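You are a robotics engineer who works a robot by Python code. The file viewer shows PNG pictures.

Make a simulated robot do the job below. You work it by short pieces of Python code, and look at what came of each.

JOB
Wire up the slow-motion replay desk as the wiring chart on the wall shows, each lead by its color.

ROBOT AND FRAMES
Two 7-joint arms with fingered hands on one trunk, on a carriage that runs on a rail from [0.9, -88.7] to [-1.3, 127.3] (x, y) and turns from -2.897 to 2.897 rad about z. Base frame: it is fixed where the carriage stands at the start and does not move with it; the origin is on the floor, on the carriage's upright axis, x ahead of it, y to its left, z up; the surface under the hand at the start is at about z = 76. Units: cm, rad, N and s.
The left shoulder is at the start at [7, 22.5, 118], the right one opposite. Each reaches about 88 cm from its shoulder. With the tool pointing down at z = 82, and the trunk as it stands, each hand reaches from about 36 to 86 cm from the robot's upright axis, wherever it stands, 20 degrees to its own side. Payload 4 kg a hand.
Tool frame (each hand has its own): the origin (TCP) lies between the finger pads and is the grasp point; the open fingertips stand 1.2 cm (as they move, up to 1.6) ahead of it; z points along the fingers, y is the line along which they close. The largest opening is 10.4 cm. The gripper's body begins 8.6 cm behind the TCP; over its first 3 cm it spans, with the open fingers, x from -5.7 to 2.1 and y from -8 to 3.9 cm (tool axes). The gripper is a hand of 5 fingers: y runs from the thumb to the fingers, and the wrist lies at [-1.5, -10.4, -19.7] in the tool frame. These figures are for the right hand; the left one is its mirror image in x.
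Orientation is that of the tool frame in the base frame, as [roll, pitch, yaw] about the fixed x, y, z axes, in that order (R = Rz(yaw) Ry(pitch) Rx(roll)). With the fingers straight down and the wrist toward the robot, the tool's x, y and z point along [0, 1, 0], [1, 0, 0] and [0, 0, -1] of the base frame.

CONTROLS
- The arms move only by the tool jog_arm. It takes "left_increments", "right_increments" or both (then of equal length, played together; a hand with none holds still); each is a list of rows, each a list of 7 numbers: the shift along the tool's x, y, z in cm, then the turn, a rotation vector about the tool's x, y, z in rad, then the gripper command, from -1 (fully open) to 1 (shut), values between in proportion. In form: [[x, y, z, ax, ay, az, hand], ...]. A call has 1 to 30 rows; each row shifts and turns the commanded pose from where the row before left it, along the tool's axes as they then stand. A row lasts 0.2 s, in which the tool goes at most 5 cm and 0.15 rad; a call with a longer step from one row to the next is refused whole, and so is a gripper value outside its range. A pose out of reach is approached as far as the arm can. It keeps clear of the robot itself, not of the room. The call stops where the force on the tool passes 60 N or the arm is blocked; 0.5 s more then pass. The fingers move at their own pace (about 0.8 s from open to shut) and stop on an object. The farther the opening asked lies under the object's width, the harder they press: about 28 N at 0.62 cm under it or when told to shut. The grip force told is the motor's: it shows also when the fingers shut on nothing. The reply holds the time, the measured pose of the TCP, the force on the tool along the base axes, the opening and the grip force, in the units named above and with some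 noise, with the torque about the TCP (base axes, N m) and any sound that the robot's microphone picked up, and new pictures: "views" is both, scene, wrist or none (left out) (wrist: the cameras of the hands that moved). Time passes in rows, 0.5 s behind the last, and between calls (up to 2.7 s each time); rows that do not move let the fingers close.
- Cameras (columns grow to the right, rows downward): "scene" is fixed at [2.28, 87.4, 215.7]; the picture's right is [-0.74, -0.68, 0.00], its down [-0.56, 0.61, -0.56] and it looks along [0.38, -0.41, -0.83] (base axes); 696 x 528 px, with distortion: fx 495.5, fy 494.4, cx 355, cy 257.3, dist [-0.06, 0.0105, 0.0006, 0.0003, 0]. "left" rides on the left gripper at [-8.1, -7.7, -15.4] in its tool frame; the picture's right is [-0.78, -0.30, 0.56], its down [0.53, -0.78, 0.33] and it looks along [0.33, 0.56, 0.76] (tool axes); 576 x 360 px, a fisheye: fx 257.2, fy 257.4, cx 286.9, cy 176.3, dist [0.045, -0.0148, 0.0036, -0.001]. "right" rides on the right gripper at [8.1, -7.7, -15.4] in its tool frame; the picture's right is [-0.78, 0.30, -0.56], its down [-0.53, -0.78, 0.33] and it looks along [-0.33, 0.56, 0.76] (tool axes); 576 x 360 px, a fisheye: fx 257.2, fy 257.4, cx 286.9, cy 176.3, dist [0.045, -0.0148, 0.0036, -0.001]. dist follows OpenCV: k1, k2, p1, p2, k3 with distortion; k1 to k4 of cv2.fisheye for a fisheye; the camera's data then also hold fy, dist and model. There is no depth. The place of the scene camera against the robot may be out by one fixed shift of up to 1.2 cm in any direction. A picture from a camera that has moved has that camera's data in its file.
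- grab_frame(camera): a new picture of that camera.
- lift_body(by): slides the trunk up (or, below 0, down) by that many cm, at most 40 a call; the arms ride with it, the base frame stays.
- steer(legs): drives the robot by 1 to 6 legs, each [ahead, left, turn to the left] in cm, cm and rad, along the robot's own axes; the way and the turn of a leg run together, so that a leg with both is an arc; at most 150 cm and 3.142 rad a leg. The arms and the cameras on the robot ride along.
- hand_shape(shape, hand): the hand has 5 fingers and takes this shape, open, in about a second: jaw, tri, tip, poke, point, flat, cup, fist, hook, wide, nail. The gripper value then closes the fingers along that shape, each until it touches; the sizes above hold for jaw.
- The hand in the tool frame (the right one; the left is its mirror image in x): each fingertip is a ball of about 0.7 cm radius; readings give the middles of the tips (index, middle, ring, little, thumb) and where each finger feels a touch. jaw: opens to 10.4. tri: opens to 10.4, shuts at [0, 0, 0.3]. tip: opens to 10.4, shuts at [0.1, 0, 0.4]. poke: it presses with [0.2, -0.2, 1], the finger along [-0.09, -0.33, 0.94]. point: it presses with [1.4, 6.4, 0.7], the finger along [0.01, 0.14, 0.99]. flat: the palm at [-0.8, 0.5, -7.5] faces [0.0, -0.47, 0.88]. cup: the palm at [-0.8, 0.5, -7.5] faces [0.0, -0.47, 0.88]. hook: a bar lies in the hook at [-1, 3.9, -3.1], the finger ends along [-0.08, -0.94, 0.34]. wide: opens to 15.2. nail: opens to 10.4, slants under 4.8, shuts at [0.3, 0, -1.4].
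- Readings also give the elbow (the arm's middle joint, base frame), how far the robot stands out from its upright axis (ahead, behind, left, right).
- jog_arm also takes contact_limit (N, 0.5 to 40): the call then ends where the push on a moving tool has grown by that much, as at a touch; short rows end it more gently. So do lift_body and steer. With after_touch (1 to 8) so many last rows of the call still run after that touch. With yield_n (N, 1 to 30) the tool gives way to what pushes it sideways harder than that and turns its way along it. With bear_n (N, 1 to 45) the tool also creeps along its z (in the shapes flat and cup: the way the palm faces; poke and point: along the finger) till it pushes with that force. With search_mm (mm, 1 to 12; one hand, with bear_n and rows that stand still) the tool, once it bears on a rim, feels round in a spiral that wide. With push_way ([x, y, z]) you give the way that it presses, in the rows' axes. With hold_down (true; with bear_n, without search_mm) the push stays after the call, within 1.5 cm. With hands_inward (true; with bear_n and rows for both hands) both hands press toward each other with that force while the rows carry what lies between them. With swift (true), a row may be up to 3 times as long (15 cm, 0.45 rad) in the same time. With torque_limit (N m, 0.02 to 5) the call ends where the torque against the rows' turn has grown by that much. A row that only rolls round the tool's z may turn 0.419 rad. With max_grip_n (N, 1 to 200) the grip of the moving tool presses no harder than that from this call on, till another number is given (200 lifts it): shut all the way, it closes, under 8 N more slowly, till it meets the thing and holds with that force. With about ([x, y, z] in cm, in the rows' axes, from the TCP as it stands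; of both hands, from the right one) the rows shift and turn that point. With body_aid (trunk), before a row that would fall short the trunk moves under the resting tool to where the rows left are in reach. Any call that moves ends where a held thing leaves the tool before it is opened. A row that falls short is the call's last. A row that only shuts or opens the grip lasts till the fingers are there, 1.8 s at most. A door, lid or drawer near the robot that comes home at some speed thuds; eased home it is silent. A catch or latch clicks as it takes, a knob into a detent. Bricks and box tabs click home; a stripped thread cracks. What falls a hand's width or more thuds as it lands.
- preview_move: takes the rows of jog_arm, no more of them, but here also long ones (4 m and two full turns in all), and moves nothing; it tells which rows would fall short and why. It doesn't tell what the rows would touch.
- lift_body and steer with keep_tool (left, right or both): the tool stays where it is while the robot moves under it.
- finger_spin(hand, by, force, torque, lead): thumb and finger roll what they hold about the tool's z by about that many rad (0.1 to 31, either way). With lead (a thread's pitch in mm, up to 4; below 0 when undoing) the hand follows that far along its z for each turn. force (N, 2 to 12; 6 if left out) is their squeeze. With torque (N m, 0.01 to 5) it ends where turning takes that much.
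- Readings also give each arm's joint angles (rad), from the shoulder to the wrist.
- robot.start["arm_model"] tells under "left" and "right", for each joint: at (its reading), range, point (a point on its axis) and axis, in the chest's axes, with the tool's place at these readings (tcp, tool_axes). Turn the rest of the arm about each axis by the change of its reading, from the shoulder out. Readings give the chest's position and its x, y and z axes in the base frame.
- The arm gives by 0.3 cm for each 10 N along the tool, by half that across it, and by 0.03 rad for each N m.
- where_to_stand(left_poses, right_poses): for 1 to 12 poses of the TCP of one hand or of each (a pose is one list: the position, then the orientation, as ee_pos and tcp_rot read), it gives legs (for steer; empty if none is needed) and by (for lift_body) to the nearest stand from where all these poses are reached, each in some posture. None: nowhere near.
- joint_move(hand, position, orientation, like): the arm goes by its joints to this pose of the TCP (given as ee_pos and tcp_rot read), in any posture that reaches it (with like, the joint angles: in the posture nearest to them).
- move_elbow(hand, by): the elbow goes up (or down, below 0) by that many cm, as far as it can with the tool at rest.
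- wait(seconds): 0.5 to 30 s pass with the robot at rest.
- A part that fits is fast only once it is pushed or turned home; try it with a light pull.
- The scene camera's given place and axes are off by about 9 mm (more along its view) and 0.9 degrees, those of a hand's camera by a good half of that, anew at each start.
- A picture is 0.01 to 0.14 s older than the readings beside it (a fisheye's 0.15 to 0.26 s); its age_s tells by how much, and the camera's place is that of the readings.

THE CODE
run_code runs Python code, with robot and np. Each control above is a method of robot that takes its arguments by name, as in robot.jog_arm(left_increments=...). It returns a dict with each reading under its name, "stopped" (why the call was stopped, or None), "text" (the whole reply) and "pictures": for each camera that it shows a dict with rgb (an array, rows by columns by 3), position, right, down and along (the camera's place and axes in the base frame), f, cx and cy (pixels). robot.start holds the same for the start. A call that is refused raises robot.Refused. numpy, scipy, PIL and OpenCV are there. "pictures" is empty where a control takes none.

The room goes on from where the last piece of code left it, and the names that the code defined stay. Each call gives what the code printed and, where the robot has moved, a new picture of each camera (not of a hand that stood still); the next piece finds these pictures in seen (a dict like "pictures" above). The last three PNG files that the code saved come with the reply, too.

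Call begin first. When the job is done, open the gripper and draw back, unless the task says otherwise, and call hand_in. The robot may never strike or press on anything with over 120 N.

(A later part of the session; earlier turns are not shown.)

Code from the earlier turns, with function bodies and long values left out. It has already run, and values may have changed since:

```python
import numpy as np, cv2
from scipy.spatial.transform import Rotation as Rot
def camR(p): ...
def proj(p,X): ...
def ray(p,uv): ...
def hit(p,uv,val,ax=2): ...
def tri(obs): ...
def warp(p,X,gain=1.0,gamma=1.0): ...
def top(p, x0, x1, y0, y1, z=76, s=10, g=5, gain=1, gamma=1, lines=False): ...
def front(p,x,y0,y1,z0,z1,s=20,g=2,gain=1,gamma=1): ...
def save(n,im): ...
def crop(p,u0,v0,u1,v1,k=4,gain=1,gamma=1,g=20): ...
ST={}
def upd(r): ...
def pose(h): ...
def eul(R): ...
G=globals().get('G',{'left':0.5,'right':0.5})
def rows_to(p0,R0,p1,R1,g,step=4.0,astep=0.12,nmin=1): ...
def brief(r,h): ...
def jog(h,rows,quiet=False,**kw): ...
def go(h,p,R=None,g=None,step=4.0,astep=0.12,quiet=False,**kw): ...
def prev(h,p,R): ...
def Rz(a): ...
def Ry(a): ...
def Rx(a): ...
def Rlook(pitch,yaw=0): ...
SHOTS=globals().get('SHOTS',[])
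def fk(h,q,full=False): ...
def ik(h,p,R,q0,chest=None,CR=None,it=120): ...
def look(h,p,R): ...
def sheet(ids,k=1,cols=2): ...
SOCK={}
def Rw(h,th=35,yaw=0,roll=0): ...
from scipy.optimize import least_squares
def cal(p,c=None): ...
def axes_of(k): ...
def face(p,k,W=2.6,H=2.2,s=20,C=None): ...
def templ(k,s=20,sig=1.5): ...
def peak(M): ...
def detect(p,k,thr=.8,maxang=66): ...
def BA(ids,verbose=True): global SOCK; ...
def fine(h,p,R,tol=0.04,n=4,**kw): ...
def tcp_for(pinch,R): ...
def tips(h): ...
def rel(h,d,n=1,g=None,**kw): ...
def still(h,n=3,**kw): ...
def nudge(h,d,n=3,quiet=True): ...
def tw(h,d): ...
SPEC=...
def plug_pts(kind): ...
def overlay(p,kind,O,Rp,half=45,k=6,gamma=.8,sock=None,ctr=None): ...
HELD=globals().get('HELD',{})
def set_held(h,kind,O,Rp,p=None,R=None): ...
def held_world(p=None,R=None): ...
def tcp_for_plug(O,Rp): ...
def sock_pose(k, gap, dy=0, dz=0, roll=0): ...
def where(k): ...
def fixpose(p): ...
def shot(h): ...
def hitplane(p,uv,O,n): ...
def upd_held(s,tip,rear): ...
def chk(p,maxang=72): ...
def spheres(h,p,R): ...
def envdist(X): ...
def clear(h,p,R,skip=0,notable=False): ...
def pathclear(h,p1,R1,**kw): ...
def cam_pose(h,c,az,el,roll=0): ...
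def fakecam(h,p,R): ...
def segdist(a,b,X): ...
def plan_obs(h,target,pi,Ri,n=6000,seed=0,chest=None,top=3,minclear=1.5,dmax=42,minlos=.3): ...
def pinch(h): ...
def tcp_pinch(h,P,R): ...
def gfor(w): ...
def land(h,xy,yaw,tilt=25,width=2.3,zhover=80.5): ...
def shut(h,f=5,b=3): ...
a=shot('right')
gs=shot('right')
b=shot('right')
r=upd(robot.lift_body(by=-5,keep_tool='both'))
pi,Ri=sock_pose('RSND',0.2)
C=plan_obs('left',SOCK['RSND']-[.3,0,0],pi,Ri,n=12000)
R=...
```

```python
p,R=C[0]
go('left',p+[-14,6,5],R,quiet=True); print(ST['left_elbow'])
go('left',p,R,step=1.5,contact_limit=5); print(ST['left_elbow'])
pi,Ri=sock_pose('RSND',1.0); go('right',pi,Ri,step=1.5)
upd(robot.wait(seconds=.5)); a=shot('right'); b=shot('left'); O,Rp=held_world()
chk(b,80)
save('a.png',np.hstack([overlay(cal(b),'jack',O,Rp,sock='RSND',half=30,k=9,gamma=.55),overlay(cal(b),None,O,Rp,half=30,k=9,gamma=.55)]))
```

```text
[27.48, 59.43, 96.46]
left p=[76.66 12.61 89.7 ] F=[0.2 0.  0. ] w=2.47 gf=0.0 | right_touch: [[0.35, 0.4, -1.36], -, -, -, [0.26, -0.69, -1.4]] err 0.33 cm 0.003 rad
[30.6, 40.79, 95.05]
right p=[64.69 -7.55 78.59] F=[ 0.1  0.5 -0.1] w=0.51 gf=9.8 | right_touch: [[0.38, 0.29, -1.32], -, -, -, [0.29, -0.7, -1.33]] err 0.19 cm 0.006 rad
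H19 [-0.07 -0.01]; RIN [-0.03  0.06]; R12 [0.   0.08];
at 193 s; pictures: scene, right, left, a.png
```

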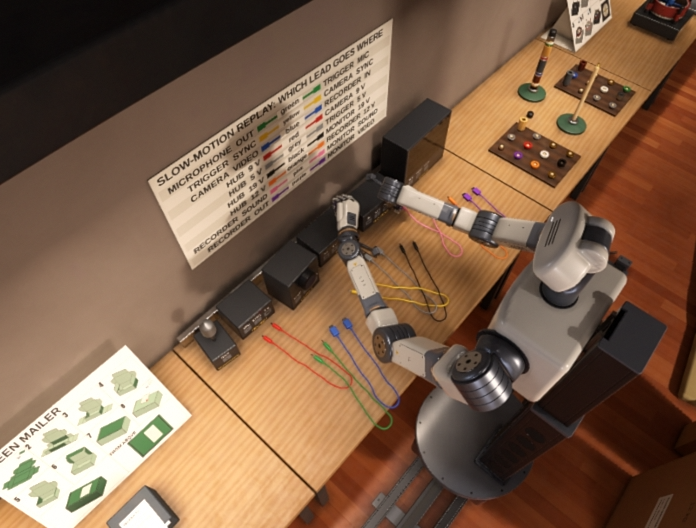

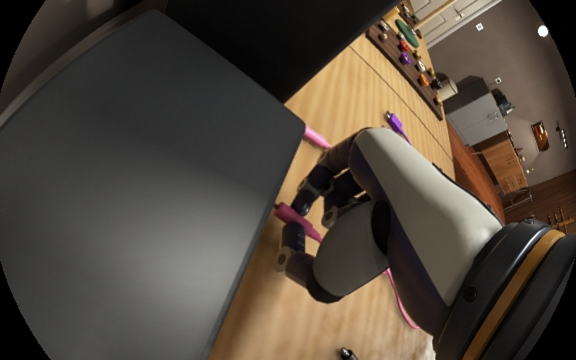

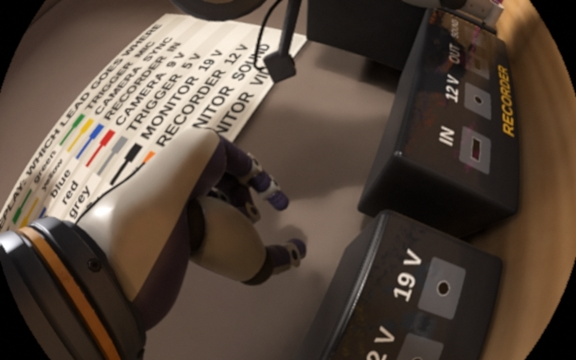

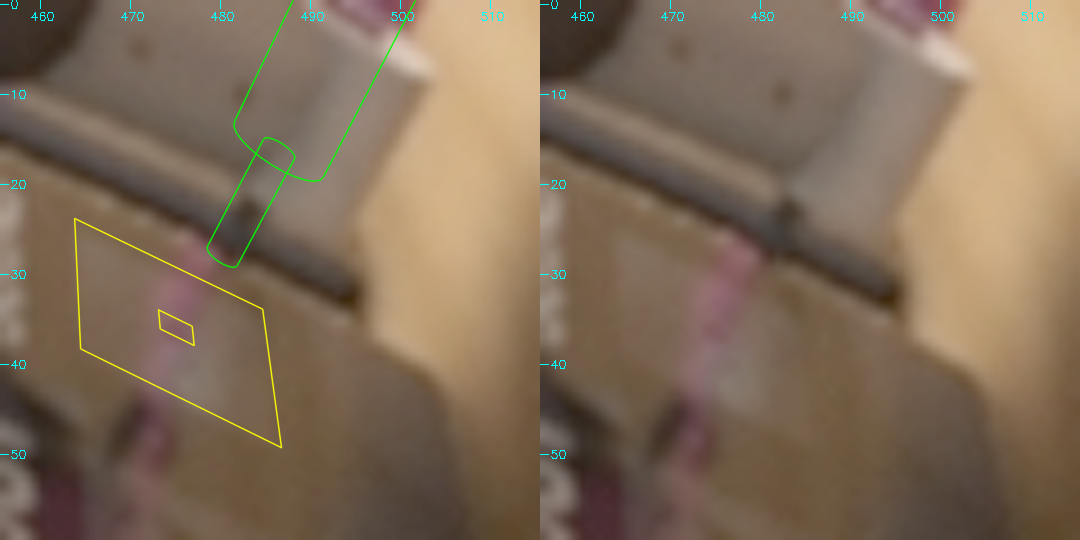

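```python
rel('right',[-3,0,0],n=2,quiet=True)
P=[];Cc=[];E=[];ims=[]
for i in range(12):
    d=[[0,.3,0],[0,-.3,0],[0,0,.3],[0,0,-.3]][i%4]
    r=nudge('right',d,n=1); s=shot('right')
    P.append(np.r_[r['right_ee_pos'],np.degrees(r['right_tcp_rot'])]); Cc.append(np.r_[s['tcp'],np.degrees(eul(s['R']))]); ims.append(s)
P=np.array(P);Cc=np.array(Cc);P[:,3]%=360;Cc[:,3]%=360
print(np.c_[P,Cc])
# true motion from the table texture
ref=None
for s in ims:
    q=dict(cal(ims[0]));q['rgb']=s['rgb']
    g=cv2.cvtColor(top(q,52,66,-36,-15,z=76.3,s=10,g=100),cv2.COLOR_RGB2GRAY).astype(np.float32)
    if ref is None: ref=g
    W=np.eye(2,3,dtype=np.float32);cc,W=cv2.findTransformECC(ref,g,W,cv2.MOTION_TRANSLATION);print(W[:,2]/10,end=' ')
```

```text
[[ 61.75  -7.34  78.72 179.85   0.11   0.34  61.93  -7.44  78.58 180.06   0.03   0.3 ]
 [ 61.88  -7.66  78.66 179.85   0.11   0.34  61.83  -7.85  78.57 179.98  -0.05   0.35]
 [ 61.69  -7.77  78.93 179.85   0.11   0.52  61.91  -7.87  78.97 179.94   0.12   0.37]
 [ 61.68  -7.6   78.63 179.97   0.06   0.17  61.93  -7.89  78.56 180.1   -0.05   0.34]
 [ 61.69  -7.37  78.72 179.97   0.06   0.17  61.81  -7.51  78.62 179.99   0.09   0.28]
 [ 61.77  -7.61  78.76 179.97   0.06   0.17  61.85  -7.76  78.61 180.02   0.05   0.31]
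 [ 61.73  -7.63  78.92 179.91   0.06   0.4   61.88  -7.81  78.95 179.96  -0.02   0.41]
 [ 61.74  -7.44  78.76 179.85   0.11   0.29  61.73  -7.86  78.63 179.96   0.1    0.31]
 [ 61.81  -7.25  78.64 179.85   0.11   0.29  61.93  -7.48  78.71 180.02   0.04   0.35]
 [ 61.74  -7.64  78.47 179.85   0.     0.4   61.67  -7.69  78.53 180.08  -0.01   0.39]
 [ 61.78  -7.49  78.77 179.85   0.     0.4   61.84  -7.77  78.88 179.92   0.01   0.37]
 [ 61.78  -7.73  78.57 179.85   0.     0.4   61.91  -7.74  78.52 180.03  -0.09   0.32]]
[ 0. -0.] [0.04 0.01] [-0.26 -0.13] [-0.17 -0.07] [0.22 0.09] [0.04 0.01] [-0.18 -0.1 ] [-0.24 -0.12] [0.04 0.02] [0.06 0.05] [-0.1  -0.03] [0.04 0.07]
at 201 s; pictures: scene, right
```

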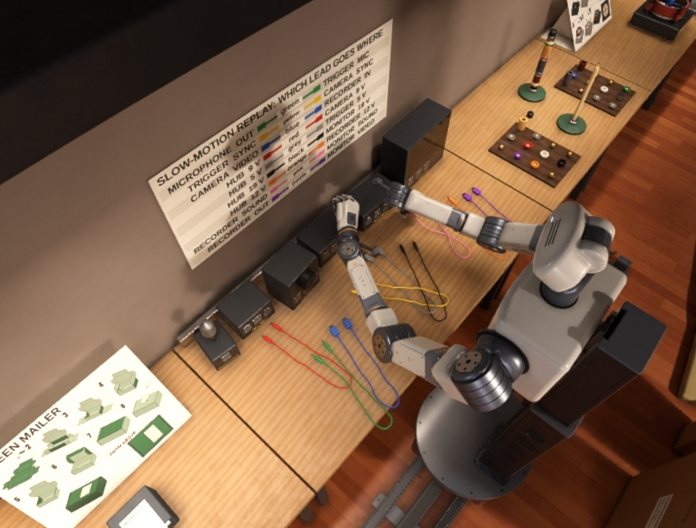

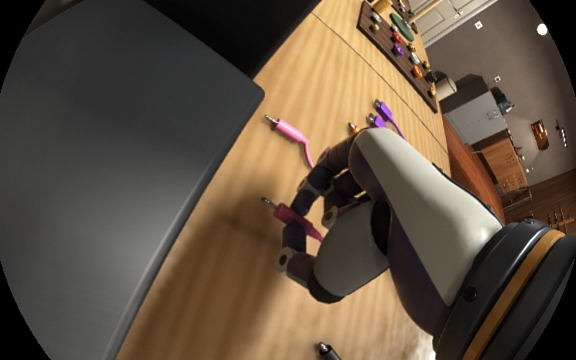

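```python
print(np.array([shot('right')['tcp'] for i in range(5)]))
a=SHOTS[-1]; O,Rp=held_world(a['tcp'],a['R'])
save('a.png',np.hstack([overlay(cal(a),'jack',O,Rp,gamma=.6),overlay(cal(a),None,O,Rp,gamma=.6)]))
```

```text
[[61.91 -7.74 78.52]
 [61.91 -7.74 78.52]
 [61.91 -7.74 78.52]
 [61.91 -7.74 78.52]
 [61.91 -7.74 78.52]]
at 201 s; pictures: a.png
```

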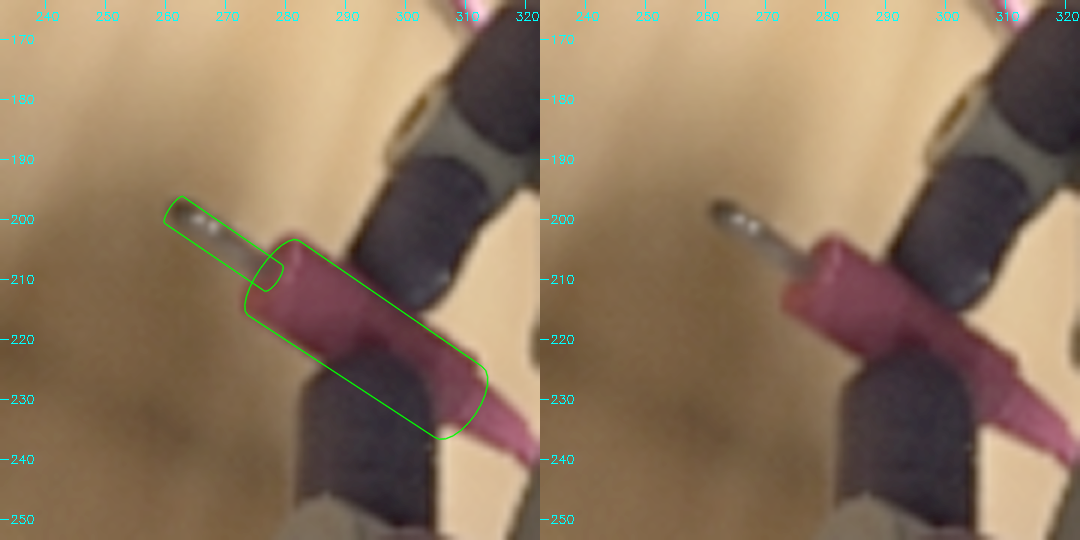

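```python
lib8=r'''
def where_s(k,s):
    O,Rp=held_world(s['tcp'],s['R']); n,l=axes_of(k); T=O+Rp[:,0]*SPEC[HELD['kind']]['tl']-SOCK[k]
    return np.array([T@n,T@l,T[2]])
ZZ=np.array([0,0,1.])
def raw(h,rows,**kw): return upd(robot.jog_arm(**{h+'_increments':rows},**kw))
def row(h,d): return tw(h,d)+[0,0,0,G[h]]
def align(k,gap=.35,N=5,run=1.5,dy=0,dz=0,roll=0):
    h=HELD['h'];n,l=axes_of(k)
    p,R=sock_pose(k,gap+run+.2,dy,dz,roll);go(h,p,R,step=1.5,quiet=True);E=[]
    for i in range(N):
        raw(h,[row(h,n*run/N),row(h,0*n)]);E.append(where_s(k,shot(h))+[run*(N-1-i)/N,0,0])
    e=np.mean(E,0)-[-gap,dy,dz];print('align err',e,'sd',np.std(E,0))
    raw(h,[row(h,-e[0]*n-e[1]*l-e[2]*ZZ),row(h,0*n)])
def hexpat(s,rings=2):
    P=[np.array([i+j/2,j*.866])*s for i in range(-5,6) for j in range(-5,6) if max(abs(i),abs(j),abs(i+j))<=rings]
    return sorted(P,key=lambda p:(round(np.hypot(p[0]*1.3,p[1]),3),p[1]))
def peck(k,pat,lim=1.5,reach=1.0,inn=.32,start=(0,0)):
    # pat: offsets (left, up) from the aligned line; stands 0.35 before the face at the start
    h=HELD['h'];n,l=axes_of(k);cur=np.array(start,float);log=[]
    for o in pat:
        d=np.array(o)-cur;cur=np.array(o,float)
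        if np.abs(d).max()>0: raw(h,[row(h,d[0]*l+d[1]*ZZ)])
        r=raw(h,[row(h,n*.1)]*int(round(reach/.1)),contact_limit=lim);w=where(k)
        print(cur,w,'stop' if r['stopped'] else 'free',r[h+'_gripper_width'],r[h+'_wrist_force'],[x for x in r['text'].split('\n') if 'sound' in x or 'hear' in x])
        if r['stopped'] and 'left the tool' in r['stopped']: return None
        if w[0]>inn: return cur
        raw(h,[row(h,-n*(.3+max(w[0],0)*.5))])
    return False
'''
open('lib8.py','w').write(lib8); exec(lib8)
align('RSND'); res=peck('RSND',hexpat(.15,2)[:13]); print(res)
a=shot('right');b=shot('left'); O,Rp=held_world()
save('a.png',np.hstack([overlay(cal(a),'jack',O,Rp,gamma=.6),overlay(cal(b),'jack',O,Rp,sock='RSND',half=30,k=9,gamma=.55)]))
```

```text
align err [-0.13 -0.01  0.01] sd [0.09 0.08 0.03]
[0. 0.] [ 0.    0.04 -0.  ] stop 0.58 [-0.7, 0.5, 0.5] []
[-0.07 -0.13] [-0.08  0.08 -0.24] stop 0.59 [-0.2, 0.0, -1.2] []
[ 0.07 -0.13] [-0.07  0.17 -0.03] stop 0.59 [-0.2, -0.1, 0.9] []
[-0.07  0.13] [-0.03 -0.01  0.3 ] stop 0.54 [-0.1, 0.6, 0.1] []
[0.07 0.13] [0.25 0.15 0.27] stop 0.55 [-0.1, 0.2, 0.5] []
[-0.15  0.  ] [-0.07 -0.13 -0.06] stop 0.55 [-0.2, 0.5, -0.7] []
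[0.15 0.  ] [0.28 0.06 0.13] stop 0.51 [0.8, 0.5, 0.1] []
[ 0.   -0.26] [-0.14  0.09 -0.17] stop 0.43 [-1.0, 0.4, 0.0] []
[0.   0.26] [ 0.07 -0.13  0.37] stop 0.43 [-0.1, 0.1, 0.2] []
[-0.22 -0.13] [-0.08 -0.36  0.  ] stop 0.37 [0.3, 0.2, 0.1] []
[ 0.22 -0.13] [-0.1   0.28 -0.09] stop 0.39 [-0.1, 0.2, -0.3] []
[-0.22  0.13] [ 0.03 -0.26  0.14] stop 0.39 [-0.8, 0.1, -0.1] []
[0.22 0.13] [-0.05  0.12  0.27] stop 0.39 [0.6, -0.6, -0.6] []
False
at 241 s; pictures: scene, right, a.png
```

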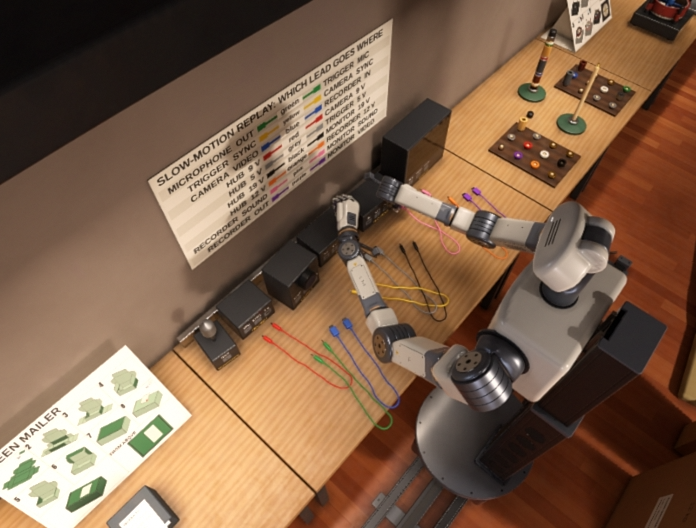

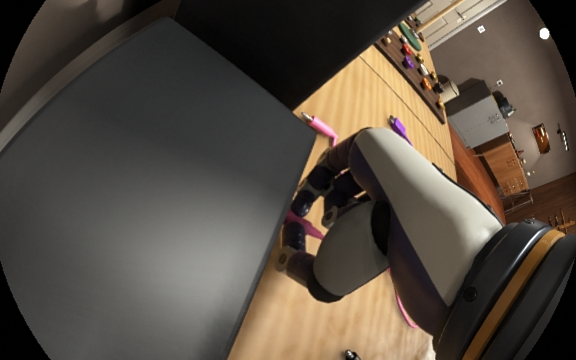

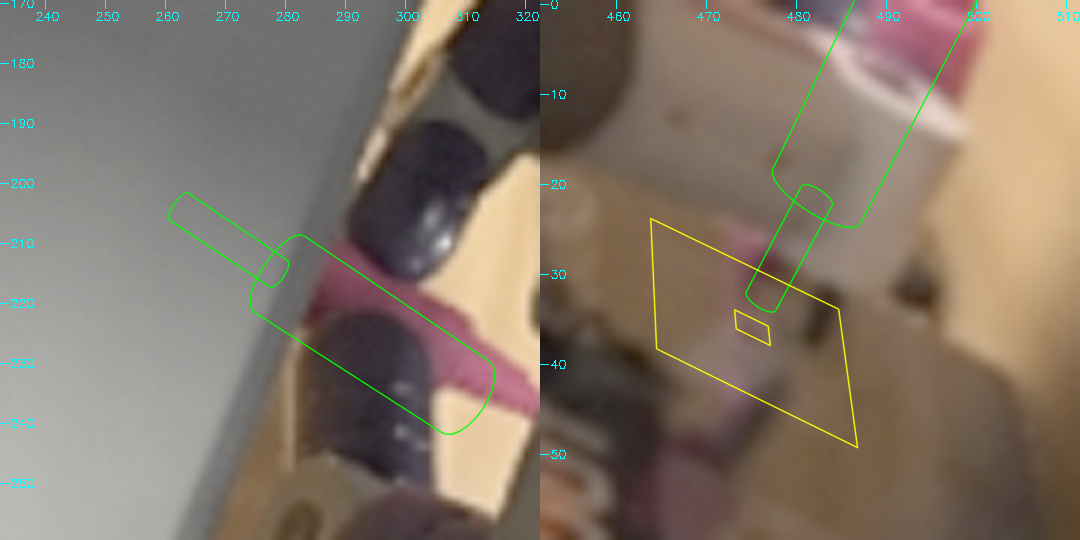

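```python
rel('right',[-7,0,1],n=4)
pl,Rl=pose('left')
p,R=cam_pose('left',[47,17,87],-48,5,62); print(p,pathclear('left',p,R),prev('left',p,R).split('\n')[0])
O,Rp=held_world(); pi,Ri=tcp_for_plug([56,-5,84],Rz(35))
Xi,ri=spheres('right',pi,Ri);X,r=spheres('left',p,R);print((np.linalg.norm(X[:,None]-Xi[None],axis=2)-r[:,None]-ri[None]).min(),proj(fakecam('left',p,R),[56,-5,84]))
p,R=cam_pose('left',[46,17,87],-30,-2,35); print(p,pathclear('left',p,R),prev('left',p,R).split('\n')[0])
X,r=spheres('left',p,R);print((np.linalg.norm(X[:,None]-Xi[None],axis=2)-r[:,None]-ri[None]).min(),proj(fakecam('left',p,R),[56,-5,84]))
```

```text
right p=[58.52 -7.73 79.81] F=[ 0.1  0.1 -1. ] w=0.39 gf=9.7 | right_touch: [[0.24, 0.46, -1.05], -, -, -, [0.28, -0.54, -1.14]]
[61.97  5.09 87.08] (1.82, 'H', 2) every row is in reach
1.7547558347825984 [377.25 123.22]
[63.24  9.47 83.52] (0.54, 'H', 2) every row is in reach
7.265672779005209 [433.97 105.6 ]
at 243 s; pictures: scene, right
```

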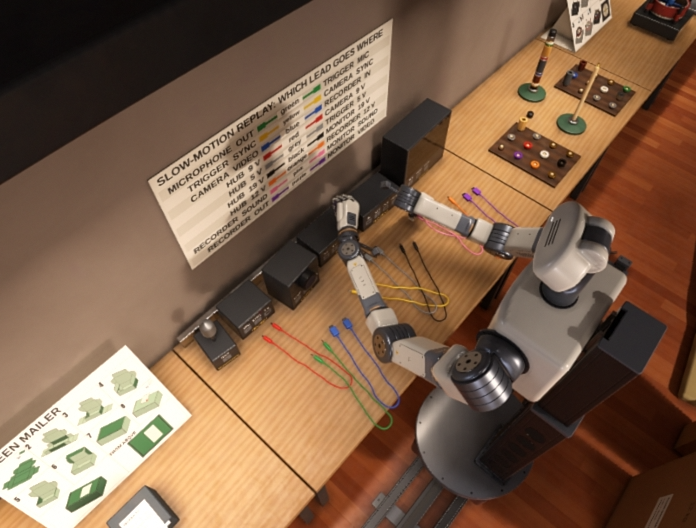

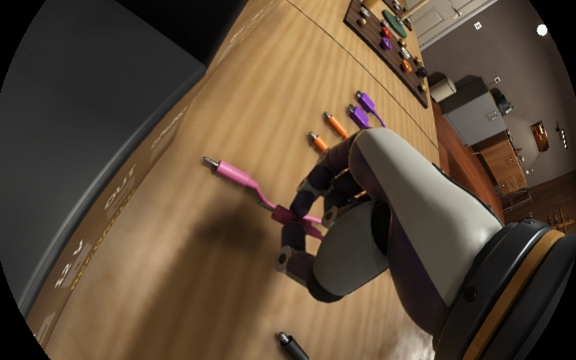

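```python
go('left',pl+[-13,2,1],Rl,quiet=True)
p,R=cam_pose('left',[45,15,88],-30,-2,35); print(pathclear('left',p,R)); go('left',p,R,quiet=True)
go('right',pi,Ri,step=1.5,astep=.08)
upd(robot.wait(seconds=.5)); a=shot('right');b=shot('left'); O,Rp=held_world(a['tcp'],a['R'])
save('a.png',np.hstack([overlay(cal(a),'jack',O,Rp,gamma=.6),overlay(cal(b),'jack',O,Rp,gamma=.6)]))
```

```text
(5.74, 'table', 2)
right p=[54.65 -6.13 82.61] F=[1.2 0.3 0.4] w=0.46 gf=10.9 | right_touch: [[0.38, 0.3, -1.13], -, -, -, [0.36, -0.58, -1.07]] err 0.16 cm 0.002 rad
at 249 s; pictures: scene, right, left, a.png
```

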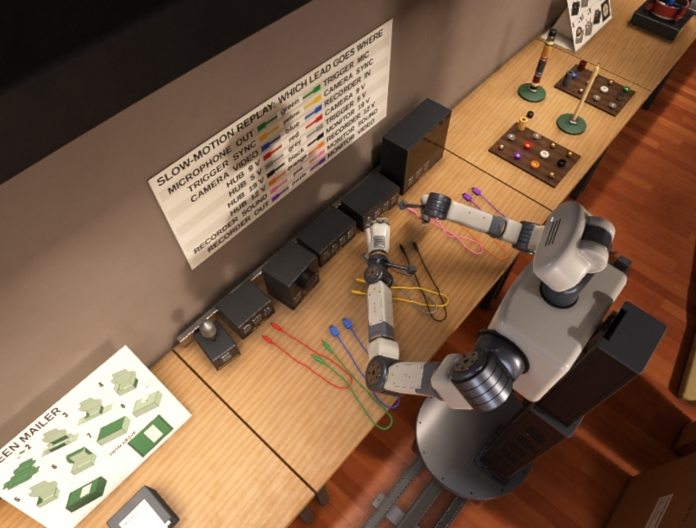

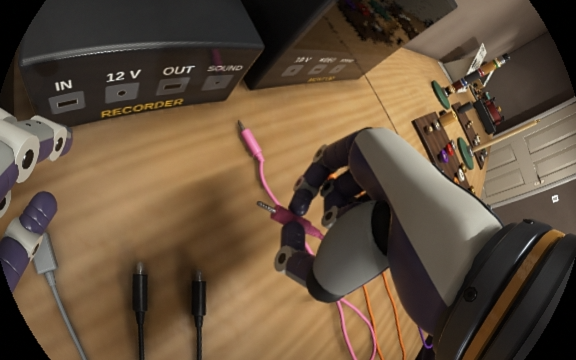

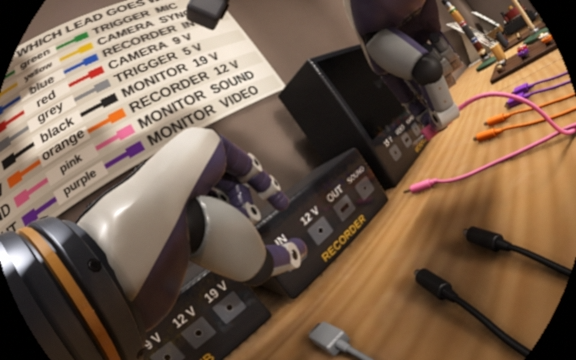

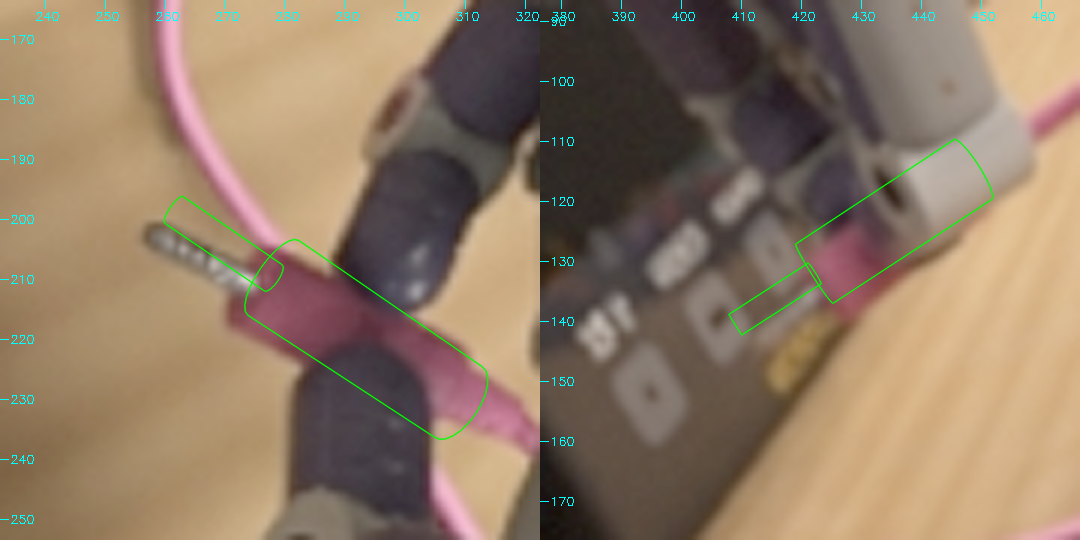

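```python
HELD['O'][2]=-1.02
upd_held(a,(256.3,202.2),(318,234.8)); print(HELD)
go('left',pose('left')[0]+[-3,10,3],quiet=True)
go('right',*tcp_for_plug([62,-7.3,80.3],Rz(-2)),step=1.5,astep=.08,quiet=True)
a=shot('right'); O,Rp=held_world(a['tcp'],a['R']); im1=overlay(cal(a),'jack',O,Rp,gamma=.6)
def force(h,k,d=None,n=4):
    nn,l=axes_of(k); rows=([row(h,d)] if d is not None else [])+[row(h,0*nn)]*n
    r=raw(h,rows); F=np.array(r[h+'_mean force']); return np.array([F@nn,F@l,F[2]]),r
def touchz(h):
    t=ST.get(h+'_touch'); return t
print(ST.get('right_touch'))
save('a.png',np.hstack([im1,overlay(cal(a),None,O,Rp,gamma=.6)]))
```

```text
{'h': 'right', 'kind': 'jack', 'O': array([ 1.78, -0.3 , -1.02]), 'R': array([[ 1.  , -0.05, -0.  ],
       [-0.05, -1.  , -0.  ],
       [ 0.  ,  0.  , -1.  ]])}
[[0.33, 0.27, -1.08], None, None, None, [0.26, -0.65, -0.99]]
at 253 s; pictures: scene, right, left, a.png
```

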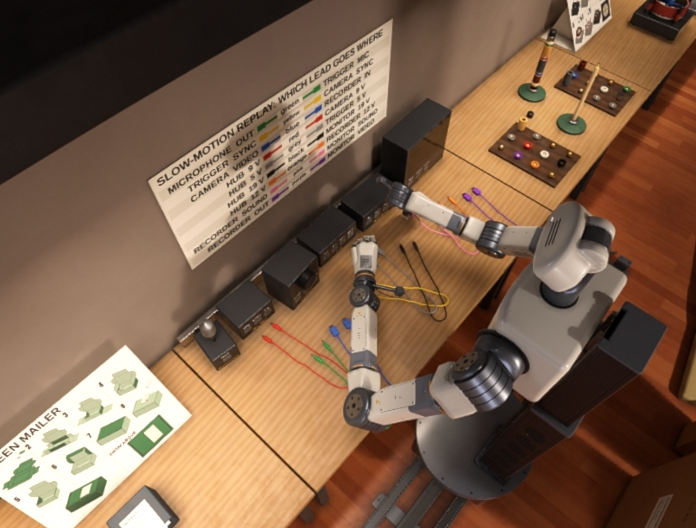

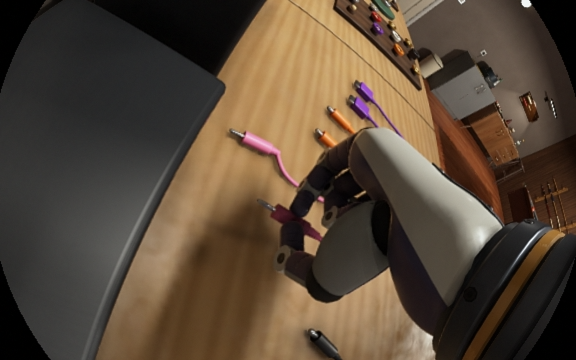

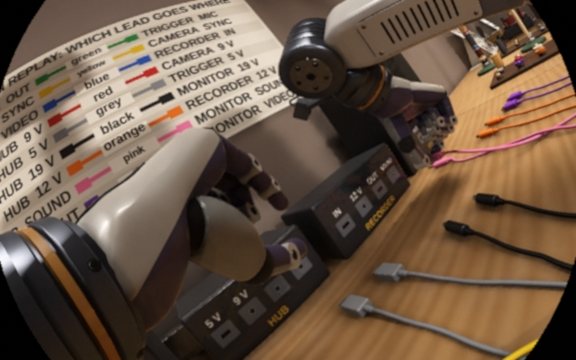

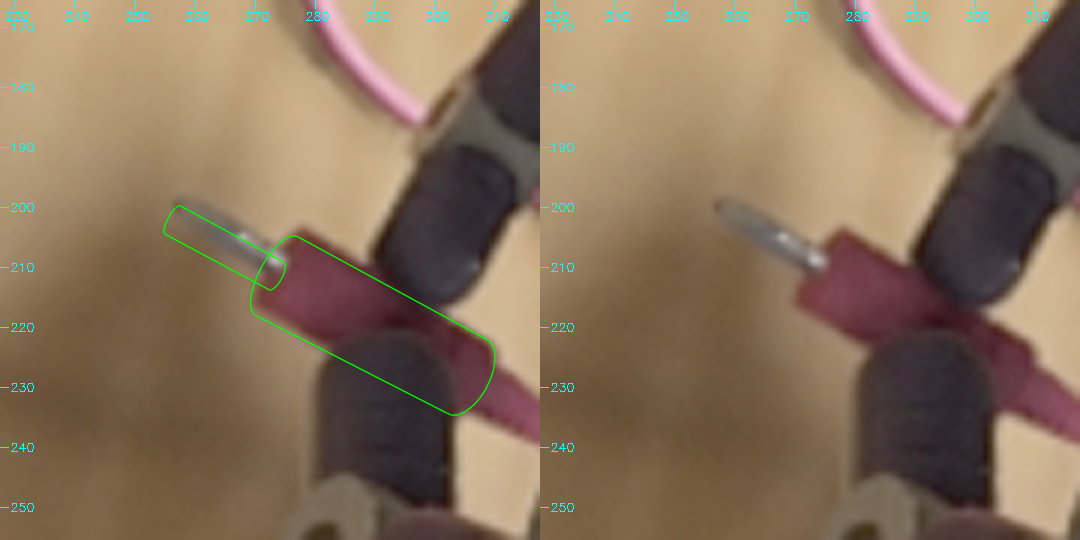

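```python
def setdown(h,xy,yaw,tilt):
    R=Rw(h,tilt,yaw)
    go(h,tcp_pinch(h,[*xy,79],R),R,step=1.5,quiet=True);go(h,tcp_pinch(h,[*xy,77.3],R),R,step=1.,quiet=True)
    raw(h,[row(h,[0,0,-.1])]*8,contact_limit=1.5)
    G[h]=gfor(2.3);still(h,n=4,quiet=True);rel(h,[-1.5,0,3],n=3,quiet=True)
setdown('right',[60,-6.3],-5,12)
R=Rw('right',10,-5);go('right',tcp_pinch('right',[56,-6,82],R),R,quiet=True)
a=shot('right');save('a.png',top(cal(a),54,68,-18,2,z=76.5,s=40,g=2))
```

```text
at 259 s; pictures: scene, right, a.png
```

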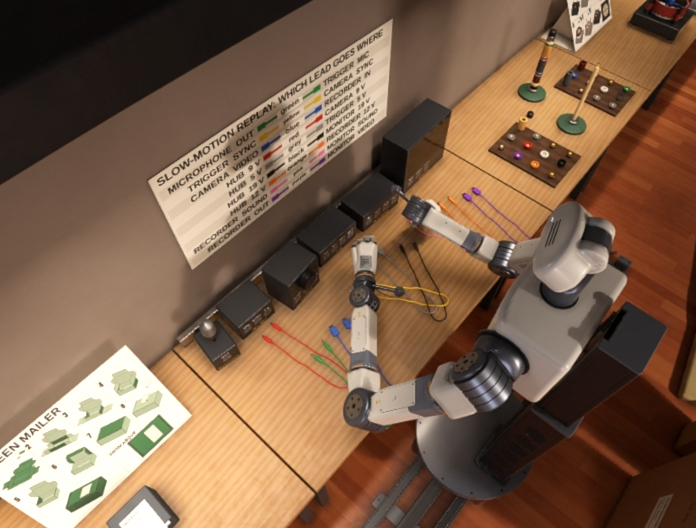

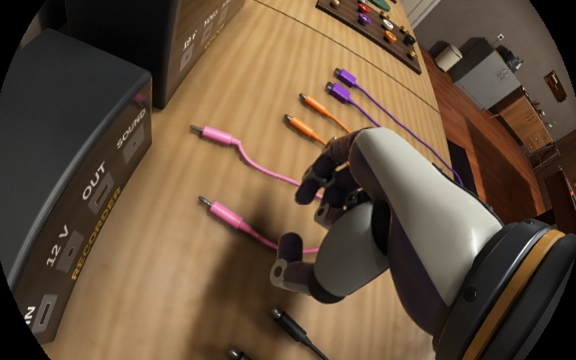

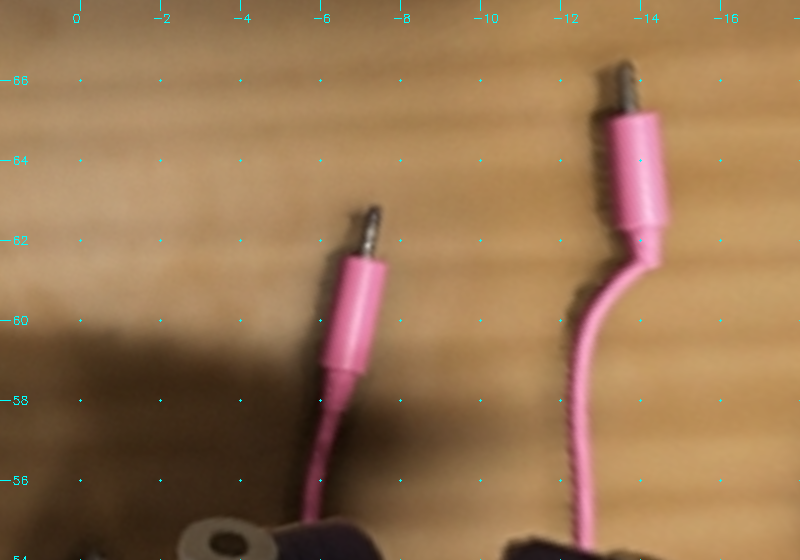

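```python
def tstat(h,n=4):
    T=[];W=[]
    for i in range(n):
        r=raw(h,[row(h,[0,0,0])]);t=r.get(h+'_touch')
        if t and t[0] and t[4]: T.append(t[0]+t[4])
        W.append([r[h+'_gripper_width'],r[h+'_grip_force']])
    print('touch',np.mean(T,0) if T else None,'w,gf',np.mean(W,0),'tips',np.array(r[h+'_fingertips'])[[0,4]].ravel(),'others',[i for i in(1,2,3) if t and t[i]])
land('right',[59.95,-6.8],-12,tilt=0)
shut('right'); tstat('right'); g0=shot('right')
def pivot(h,yaw,t0,t1):
    p,R=pose(h);P=p+R@pinch(h);R1=R@Rot.from_rotvec(R.T@Rz(yaw)@np.array([0,-np.radians(t1-t0),0])).as_matrix()
    rows=rows_to(p,R,P-R1@pinch(h),R1,G[h],astep=.04)
    r=jog(h,rows+[[0,0,0,0,0,0,G[h]]]*2,bear_n=1.5,push_way=tw(h,[0,0,-1]))
pivot('right',-12,0,22); tstat('right'); g1=shot('right')
r=rel('right',[0,0,2.4],n=4,quiet=True); r=still('right',n=4,max_grip_n=12,quiet=True); tstat('right'); b=shot('right')
save('a.png',np.hstack([crop(x,245,175,335,265,k=5,gamma=.6,g=10) for x in(g0,g1,b)]))
```

```text
right p=[59.31 -6.82 76.29] F=[ 0.5  0.2 -0.5] w=2.32 gf=0.2 err 0.35 cm 0.003 rad
right p=[59.61 -6.92 75.37] F=[-0.02 -0.06  2.42] w=2.26 gf=0.1 | right_touch: [[0.59, 1.42, -0.73], -, -, -, -]
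tips [59.41 -8.72 76.79 60.23 -5.01 76.78]
right p=[59.59 -6.9  75.33] F=[ 0.06 -0.51  2.74] w=0.62 gf=5.1 | right_touch: [[0.46, 0.7, -1.09], -, -, -, [0.31, -0.71, -1.3]]
tips [59.83 -7.76 76.73 60.23 -5.72 76.8 ]
touch [ 0.5   0.7  -1.1   0.2  -0.68 -1.32] w,gf [0.62 5.03] tips [ 0.41  0.8  -1.4   0.37 -1.28 -1.48] others []
right p=[60.17 -7.11 75.34] F=[-0.39  0.45  2.07] w=0.57 gf=5.1 | right_touch: [[0.28, 0.34, -1.35], -, -, -, [0.21, -0.71, -1.34]]
touch [ 0.28  0.42 -1.31  0.17 -0.7  -1.31] w,gf [0.57 4.97] tips [ 0.41  0.8  -1.4   0.37 -1.28 -1.48] others []
touch [ 0.51  0.3  -1.19  0.39 -0.71 -1.39] w,gf [ 0.45 12.1 ] tips [ 0.62  0.69 -1.45  0.4  -1.16 -1.53] others []
at 275 s; pictures: scene, right, a.png
```

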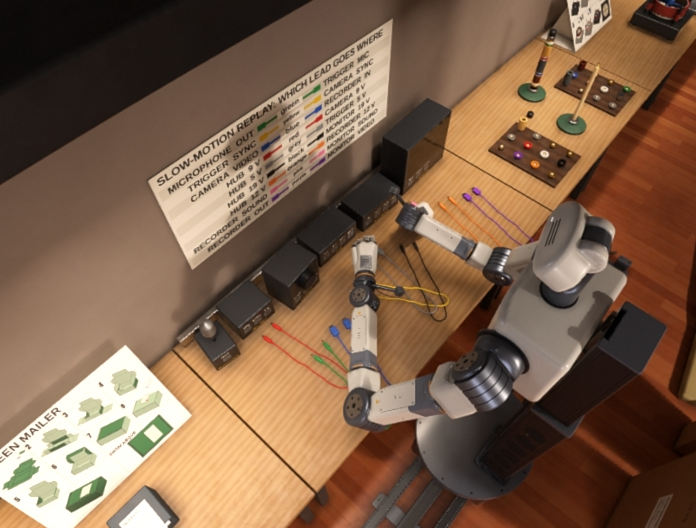

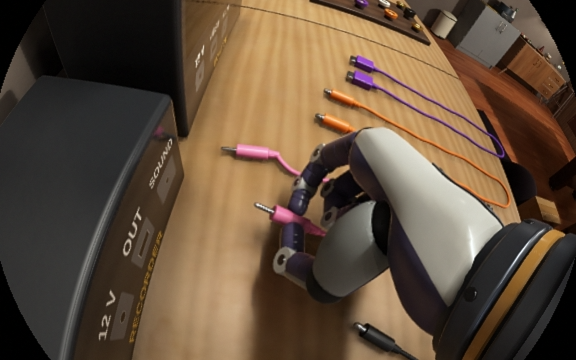

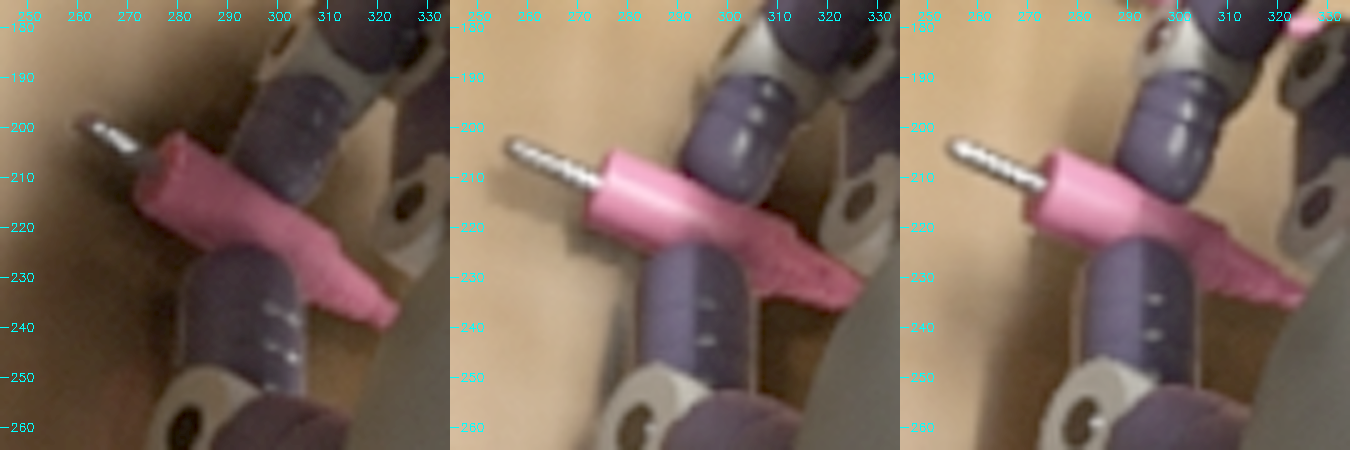

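```python
lib9=r'''
from scipy.ndimage import map_coordinates
def chroma(c):
    c=np.asarray(c,float)+6;return c/c.sum(-1,keepdims=True)
def feat(c,wl=.035):
    c=np.asarray(c,float);return np.concatenate([chroma(c),wl*np.log(c.sum(-1,keepdims=True)+20)],-1)
def samp(im,uv): return np.stack([map_coordinates(im[...,i],[uv[...,1],uv[...,0]],order=1,mode='nearest') for i in range(3)],-1)
def fit_pts(kind):
    s=SPEC[kind];P=plug_pts(kind)
    if s['round']:
        a=np.linspace(0,2*np.pi,16,endpoint=False);r=s['tw']/2;c=np.c_[np.cos(a),np.sin(a)]
        P[0]=np.vstack([np.c_[np.full(16,x),c*q] for x,q in((0,r),(s['tl']-.2,r),(s['tl']-.08,.75*r),(s['tl'],.35*r))])
    return P
def edges(p,kind,O,Rp,rng=4.,occ=None):
    im=p['rgb'].astype(np.float32);s=SPEC[kind];P=fit_pts(kind);H=[];out=[]
    for Q in P:
        uv=proj(p,Q@Rp.T+O);idx=cv2.convexHull(uv.astype(np.float32),returnPoints=False).ravel();H.append((Q[idx],uv[idx]))
    g=np.array([[x,y,0] for x in np.linspace(-.6,-.25,3) for y in np.linspace(-.25,.25,4)*s['bw']]+[[x,0,0] for x in(-.3,-.4,-.5)])
    ref=np.median(feat(samp(im,proj(p,g@Rp.T+O))),0)
    t=np.arange(-rng-3,rng+3.01,.25)
    for part,(Q,uv) in enumerate(H):
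        ctr=uv.mean(0);other=H[1-part][1].astype(np.float32);acc=0
        for i in range(len(Q)):
            j=(i+1)%len(Q);L=np.linalg.norm(uv[j]-uv[i])
            if L<1e-6: continue
            nn=np.array([uv[j][1]-uv[i][1],uv[i][0]-uv[j][0]])/L
            if nn@(uv[i]-ctr)<0: nn=-nn
            while acc<L:
                f=acc/L;acc+=1.2;X=Q[i]*(1-f)+Q[j]*f;u=uv[i]*(1-f)+uv[j]*f
                if cv2.pointPolygonTest(other,(float(u[0]),float(u[1])),True)>-1.5: continue
                if part==1 and X[0]<-s['bl']+.02 and np.hypot(X[1],X[2])<.55: continue
                if occ is not None:
                    Xw=Rp@X+O;o=np.asarray(p['position'])
                    if (segdist(Xw+(o-Xw)*.03,o,occ[0])-occ[1]).min()<0: continue
                C=samp(im,u+t[:,None]*nn);F=feat(C)
                if part==1:
                    d=np.linalg.norm(F-ref,axis=1)
                else:
                    ch=chroma(C);d=ch[:,0]-ch[:,2]
                best=None
                for k in range(12,len(t)-12):
                    din=d[k-7:k-3].mean();do=d[k+4:k+9].mean();sc=(do-din)*np.exp(-(t[k]/rng)**2*.7)
                    if best is None or sc>best[0]: best=(sc,k,din,do)
                sc,k,din,do=best
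                if part==1 and(do-din<.035 or din>.5*do or din>.075): continue
                if part==0 and(do-din<.06 or do<.14 or do>.45): continue
                mid=(din+do)/2;ks=[m for m in range(k-5,k+6) if d[m]<mid<=d[m+1]]
                if not ks: continue
                m=min(ks,key=lambda m:abs(m-k));tt=t[m]+.25*(mid-d[m])/(d[m+1]-d[m])
                out.append((X,nn,u+tt*nn,part))
            acc-=L
    return out
def finger_occ(h,p,R):
    sx=1 if h=='right' else -1;w=ST[h+'_fingertips'][4];a=np.array(w)+[0,-.25,0];b=a+[0,-2.2,-.2];c=b+[.3*sx,-.3,-3]
    X=np.vstack([a+(b-a)*np.linspace(0,1,6)[:,None],b+(c-b)*np.linspace(0,1,6)[:,None]]);return X@R.T+p,np.full(12,.92)
def fit_held(views,prior=(.6,.25,.35,12,15,6),it=(6,4,3,2.5,2.5),verbose=True):
    # views: (shot, tcp, R) ; prior sds: O along axis, across, up ; yaw, pitch, roll (deg)
    kind=HELD['kind'];h=HELD['h'];O0=HELD['O'].copy();R0=HELD['R'].copy();x=np.zeros(6+2*len(views))
    piv=np.array([-1.5,0,0.])
    def mod(x):
        R=R0@Rz(x[3])@Ry(x[4])@Rx(x[5]);return O0+R0@(x[:3]+piv)-R@piv,R
    cams=[cal(v[0]) for v in views];pr=np.array(prior,float)
    if SPEC[kind]['round']: pr[5]=.01
    for rng in it:
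        O,R=mod(x);E=[edges(c,kind,v[1]+v[2]@O,v[2]@R,rng,finger_occ(h,v[1],v[2])) for c,v in zip(cams,views)]
        A=[[np.array([e[i] for e in EE]) for i in range(4)] for EE in E]
        def res(x):
            O,R=mod(x);r=[]
            for i,(c,v,a) in enumerate(zip(cams,views,A)):
                if len(a[0]): r.append((((proj(c,(a[0]@R.T+O)@v[2].T+v[1])-a[2])*a[1]).sum(1)+x[6+2*i+a[3]])/.6)
            return np.concatenate(r+[x[:6]/pr,x[6:]/.25])
        s=least_squares(res,x,loss='soft_l1',f_scale=1.);x=s.x
    O,R=mod(x);HELD['O']=O;HELD['R']=R
    if verbose: print('fit d',x[:6],'n',[(int((a[3]==0).sum()),int((a[3]==1).sum())) for a in A],'rms %.2f'%(np.sqrt((s.fun**2).mean())*.6),'O',O,'tilt %.1f yaw %.1f'%(np.degrees(np.arcsin(R[2,0])),np.degrees(np.arcsin(R[1,0]))))
    return E
def showfit(v,E=None,half=40,k=6):
    c=cal(v[0]);O,Rp=held_world(v[1],v[2]);im=overlay(c,HELD['kind'],O,Rp,half=half,k=k,gamma=.6,ctr=O-Rp[:,0]*.6)
    u,w=proj(c,O-Rp[:,0]*.6).astype(int);u0=int(np.clip(u-half,0,576-2*half));v0=int(np.clip(w-half,0,360-2*half))
    for e in(E or []): cv2.circle(im,tuple(int(a) for a in(e[2]-[u0,v0]+.5)*k),1,(255,255,255),-1)
    return im
def own(h):
    s=shot(h);return(s,s['tcp'],s['R'])
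'''
open('lib9.py','w').write(lib9); exec(lib9)
HELD.update(h='right',kind='jack',O=np.array([1.9,-.2,-.7]),R=Ry(-21)@np.diag([1.,-1,-1]))
SPEC['jack'].update(bw=1.08,bh=1.08,tl=1.4)
p,R=cam_pose('left',[45,15,88],-30,-2,35); go('left',p,R,quiet=True)
go('right',*tcp_for_plug([58,-5,80],Rz(30)),step=1.5,astep=.08,quiet=True)
upd(robot.wait(seconds=.5)); v1=own('right'); v2=(shot('left'),v1[1],v1[2])
E=fit_held([v1,v2])
save('a.png',np.hstack([showfit(v1,E[0]),showfit(v2,E[1])]))
```

```text
fit d [-0.18  0.05 -0.08 -6.4   5.36  0.  ] n [(33, 34), (13, 9)] rms 0.60 O [ 1.64 -0.09 -0.56] tilt 26.2 yaw 6.4
at 280 s; pictures: scene, right, left, a.png
```

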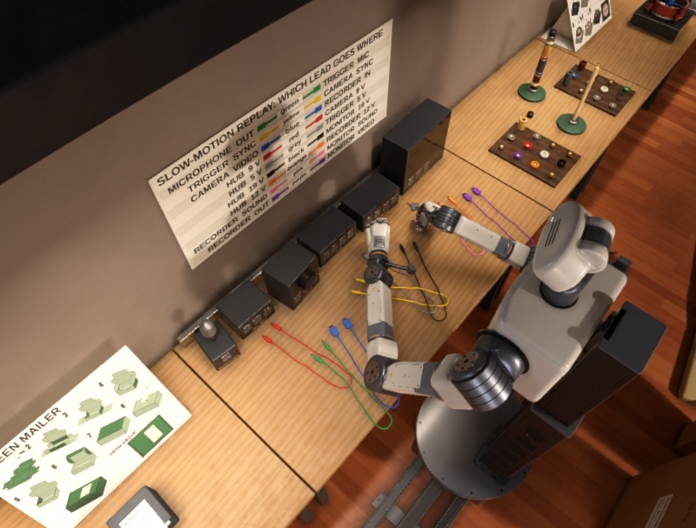

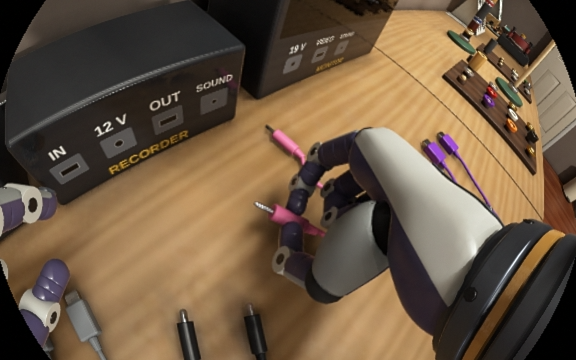

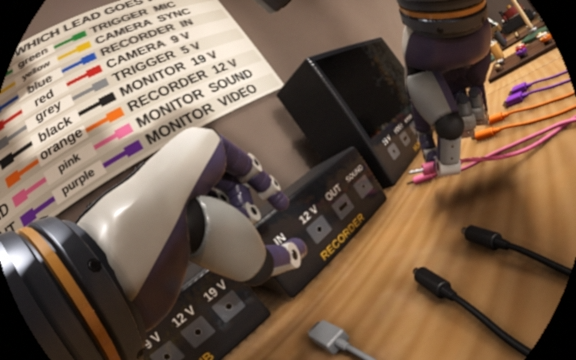

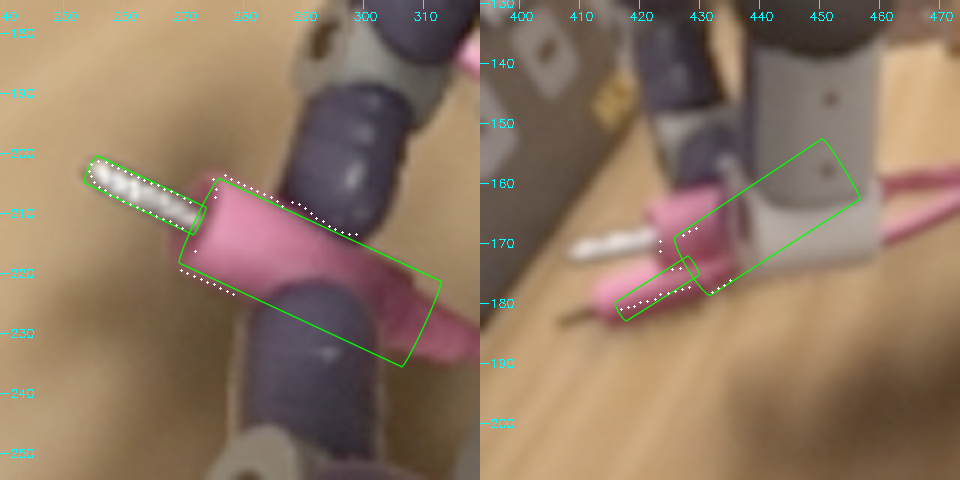

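```python
c1,c2=cal(v1[0]),cal(v2[0])
for uv1,uv2 in(((253.5,202.5),(408,171.5)),((272,211),(423,168.5))):
    X,e=tri([(c1,uv1),(c2,uv2)]);print(X,e,v1[2].T@(X-v1[1]))
print(pose('right')[0],np.degrees(eul(v1[2])),proj(c2,tips('right')[[0,4]]))
save('a.png',crop(v2[0],390,100,490,200,k=8,gamma=.7,g=10))
```

```text
[58.92 -4.01 81.22] [array([-1.2, -0.4]), array([ 0.8, -0.5])] [ 3.53 -0.69 -1.35]
[57.87 -4.83 80.7 ] [array([-0.9, -0.3]), array([ 0.6, -0.4])] [ 2.11 -0.51 -1.34]
[56.76 -5.88 78.81] [179.78 -21.1   29.97] [[435.78 161.33]
 [442.11 166.  ]]
at 280 s; pictures: a.png
```

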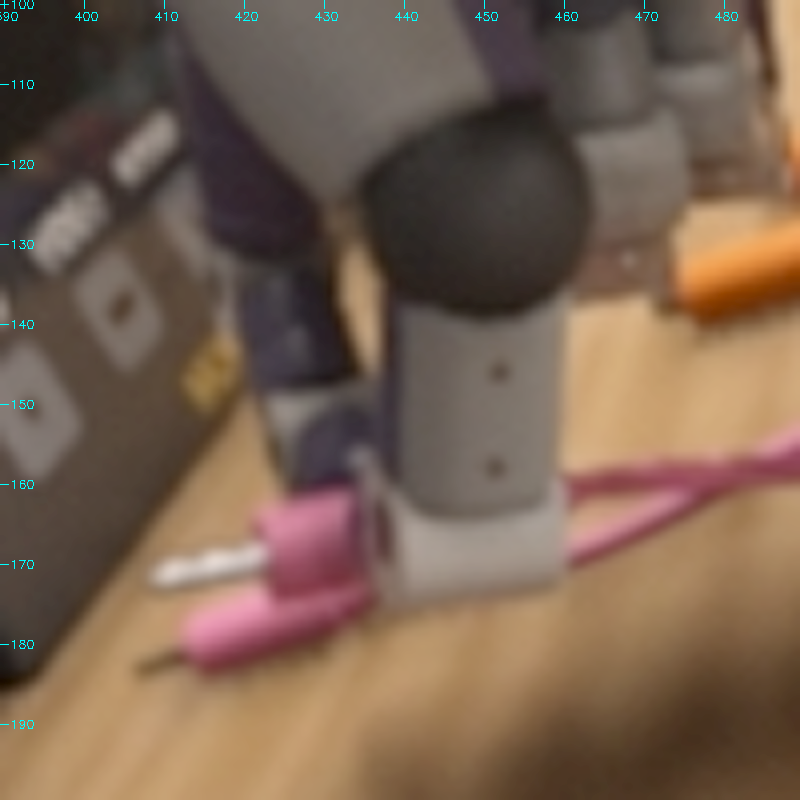

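```python
HELD.update(O=np.array([2.05,-.45,-1.2]),R=Ry(-5)@Rz(-5)@np.diag([1.,-1,-1]))
p,R=pose('right'); go('right',p+[-2.5,3,0.5],R,quiet=True)
upd(robot.wait(seconds=.5)); v1=own('right'); v2=(shot('left'),v1[1],v1[2])
E=fit_held([v1,v2])
save('a.png',np.vstack([np.hstack([showfit(v1,E[0]),showfit(v2,E[1])]),np.hstack([overlay(cal(v[0]),None,held_world(v[1],v[2])[0],None,half=40,gamma=.6) for v in(v1,v2)])]))
```

```text
fit d [ -0.22   0.05   0.01 -11.63   5.98   0.  ] n [(33, 37), (24, 9)] rms 0.57 O [ 1.8  -0.18 -1.08] tilt 10.9 yaw 6.6
at 281 s; pictures: scene, right, a.png
```

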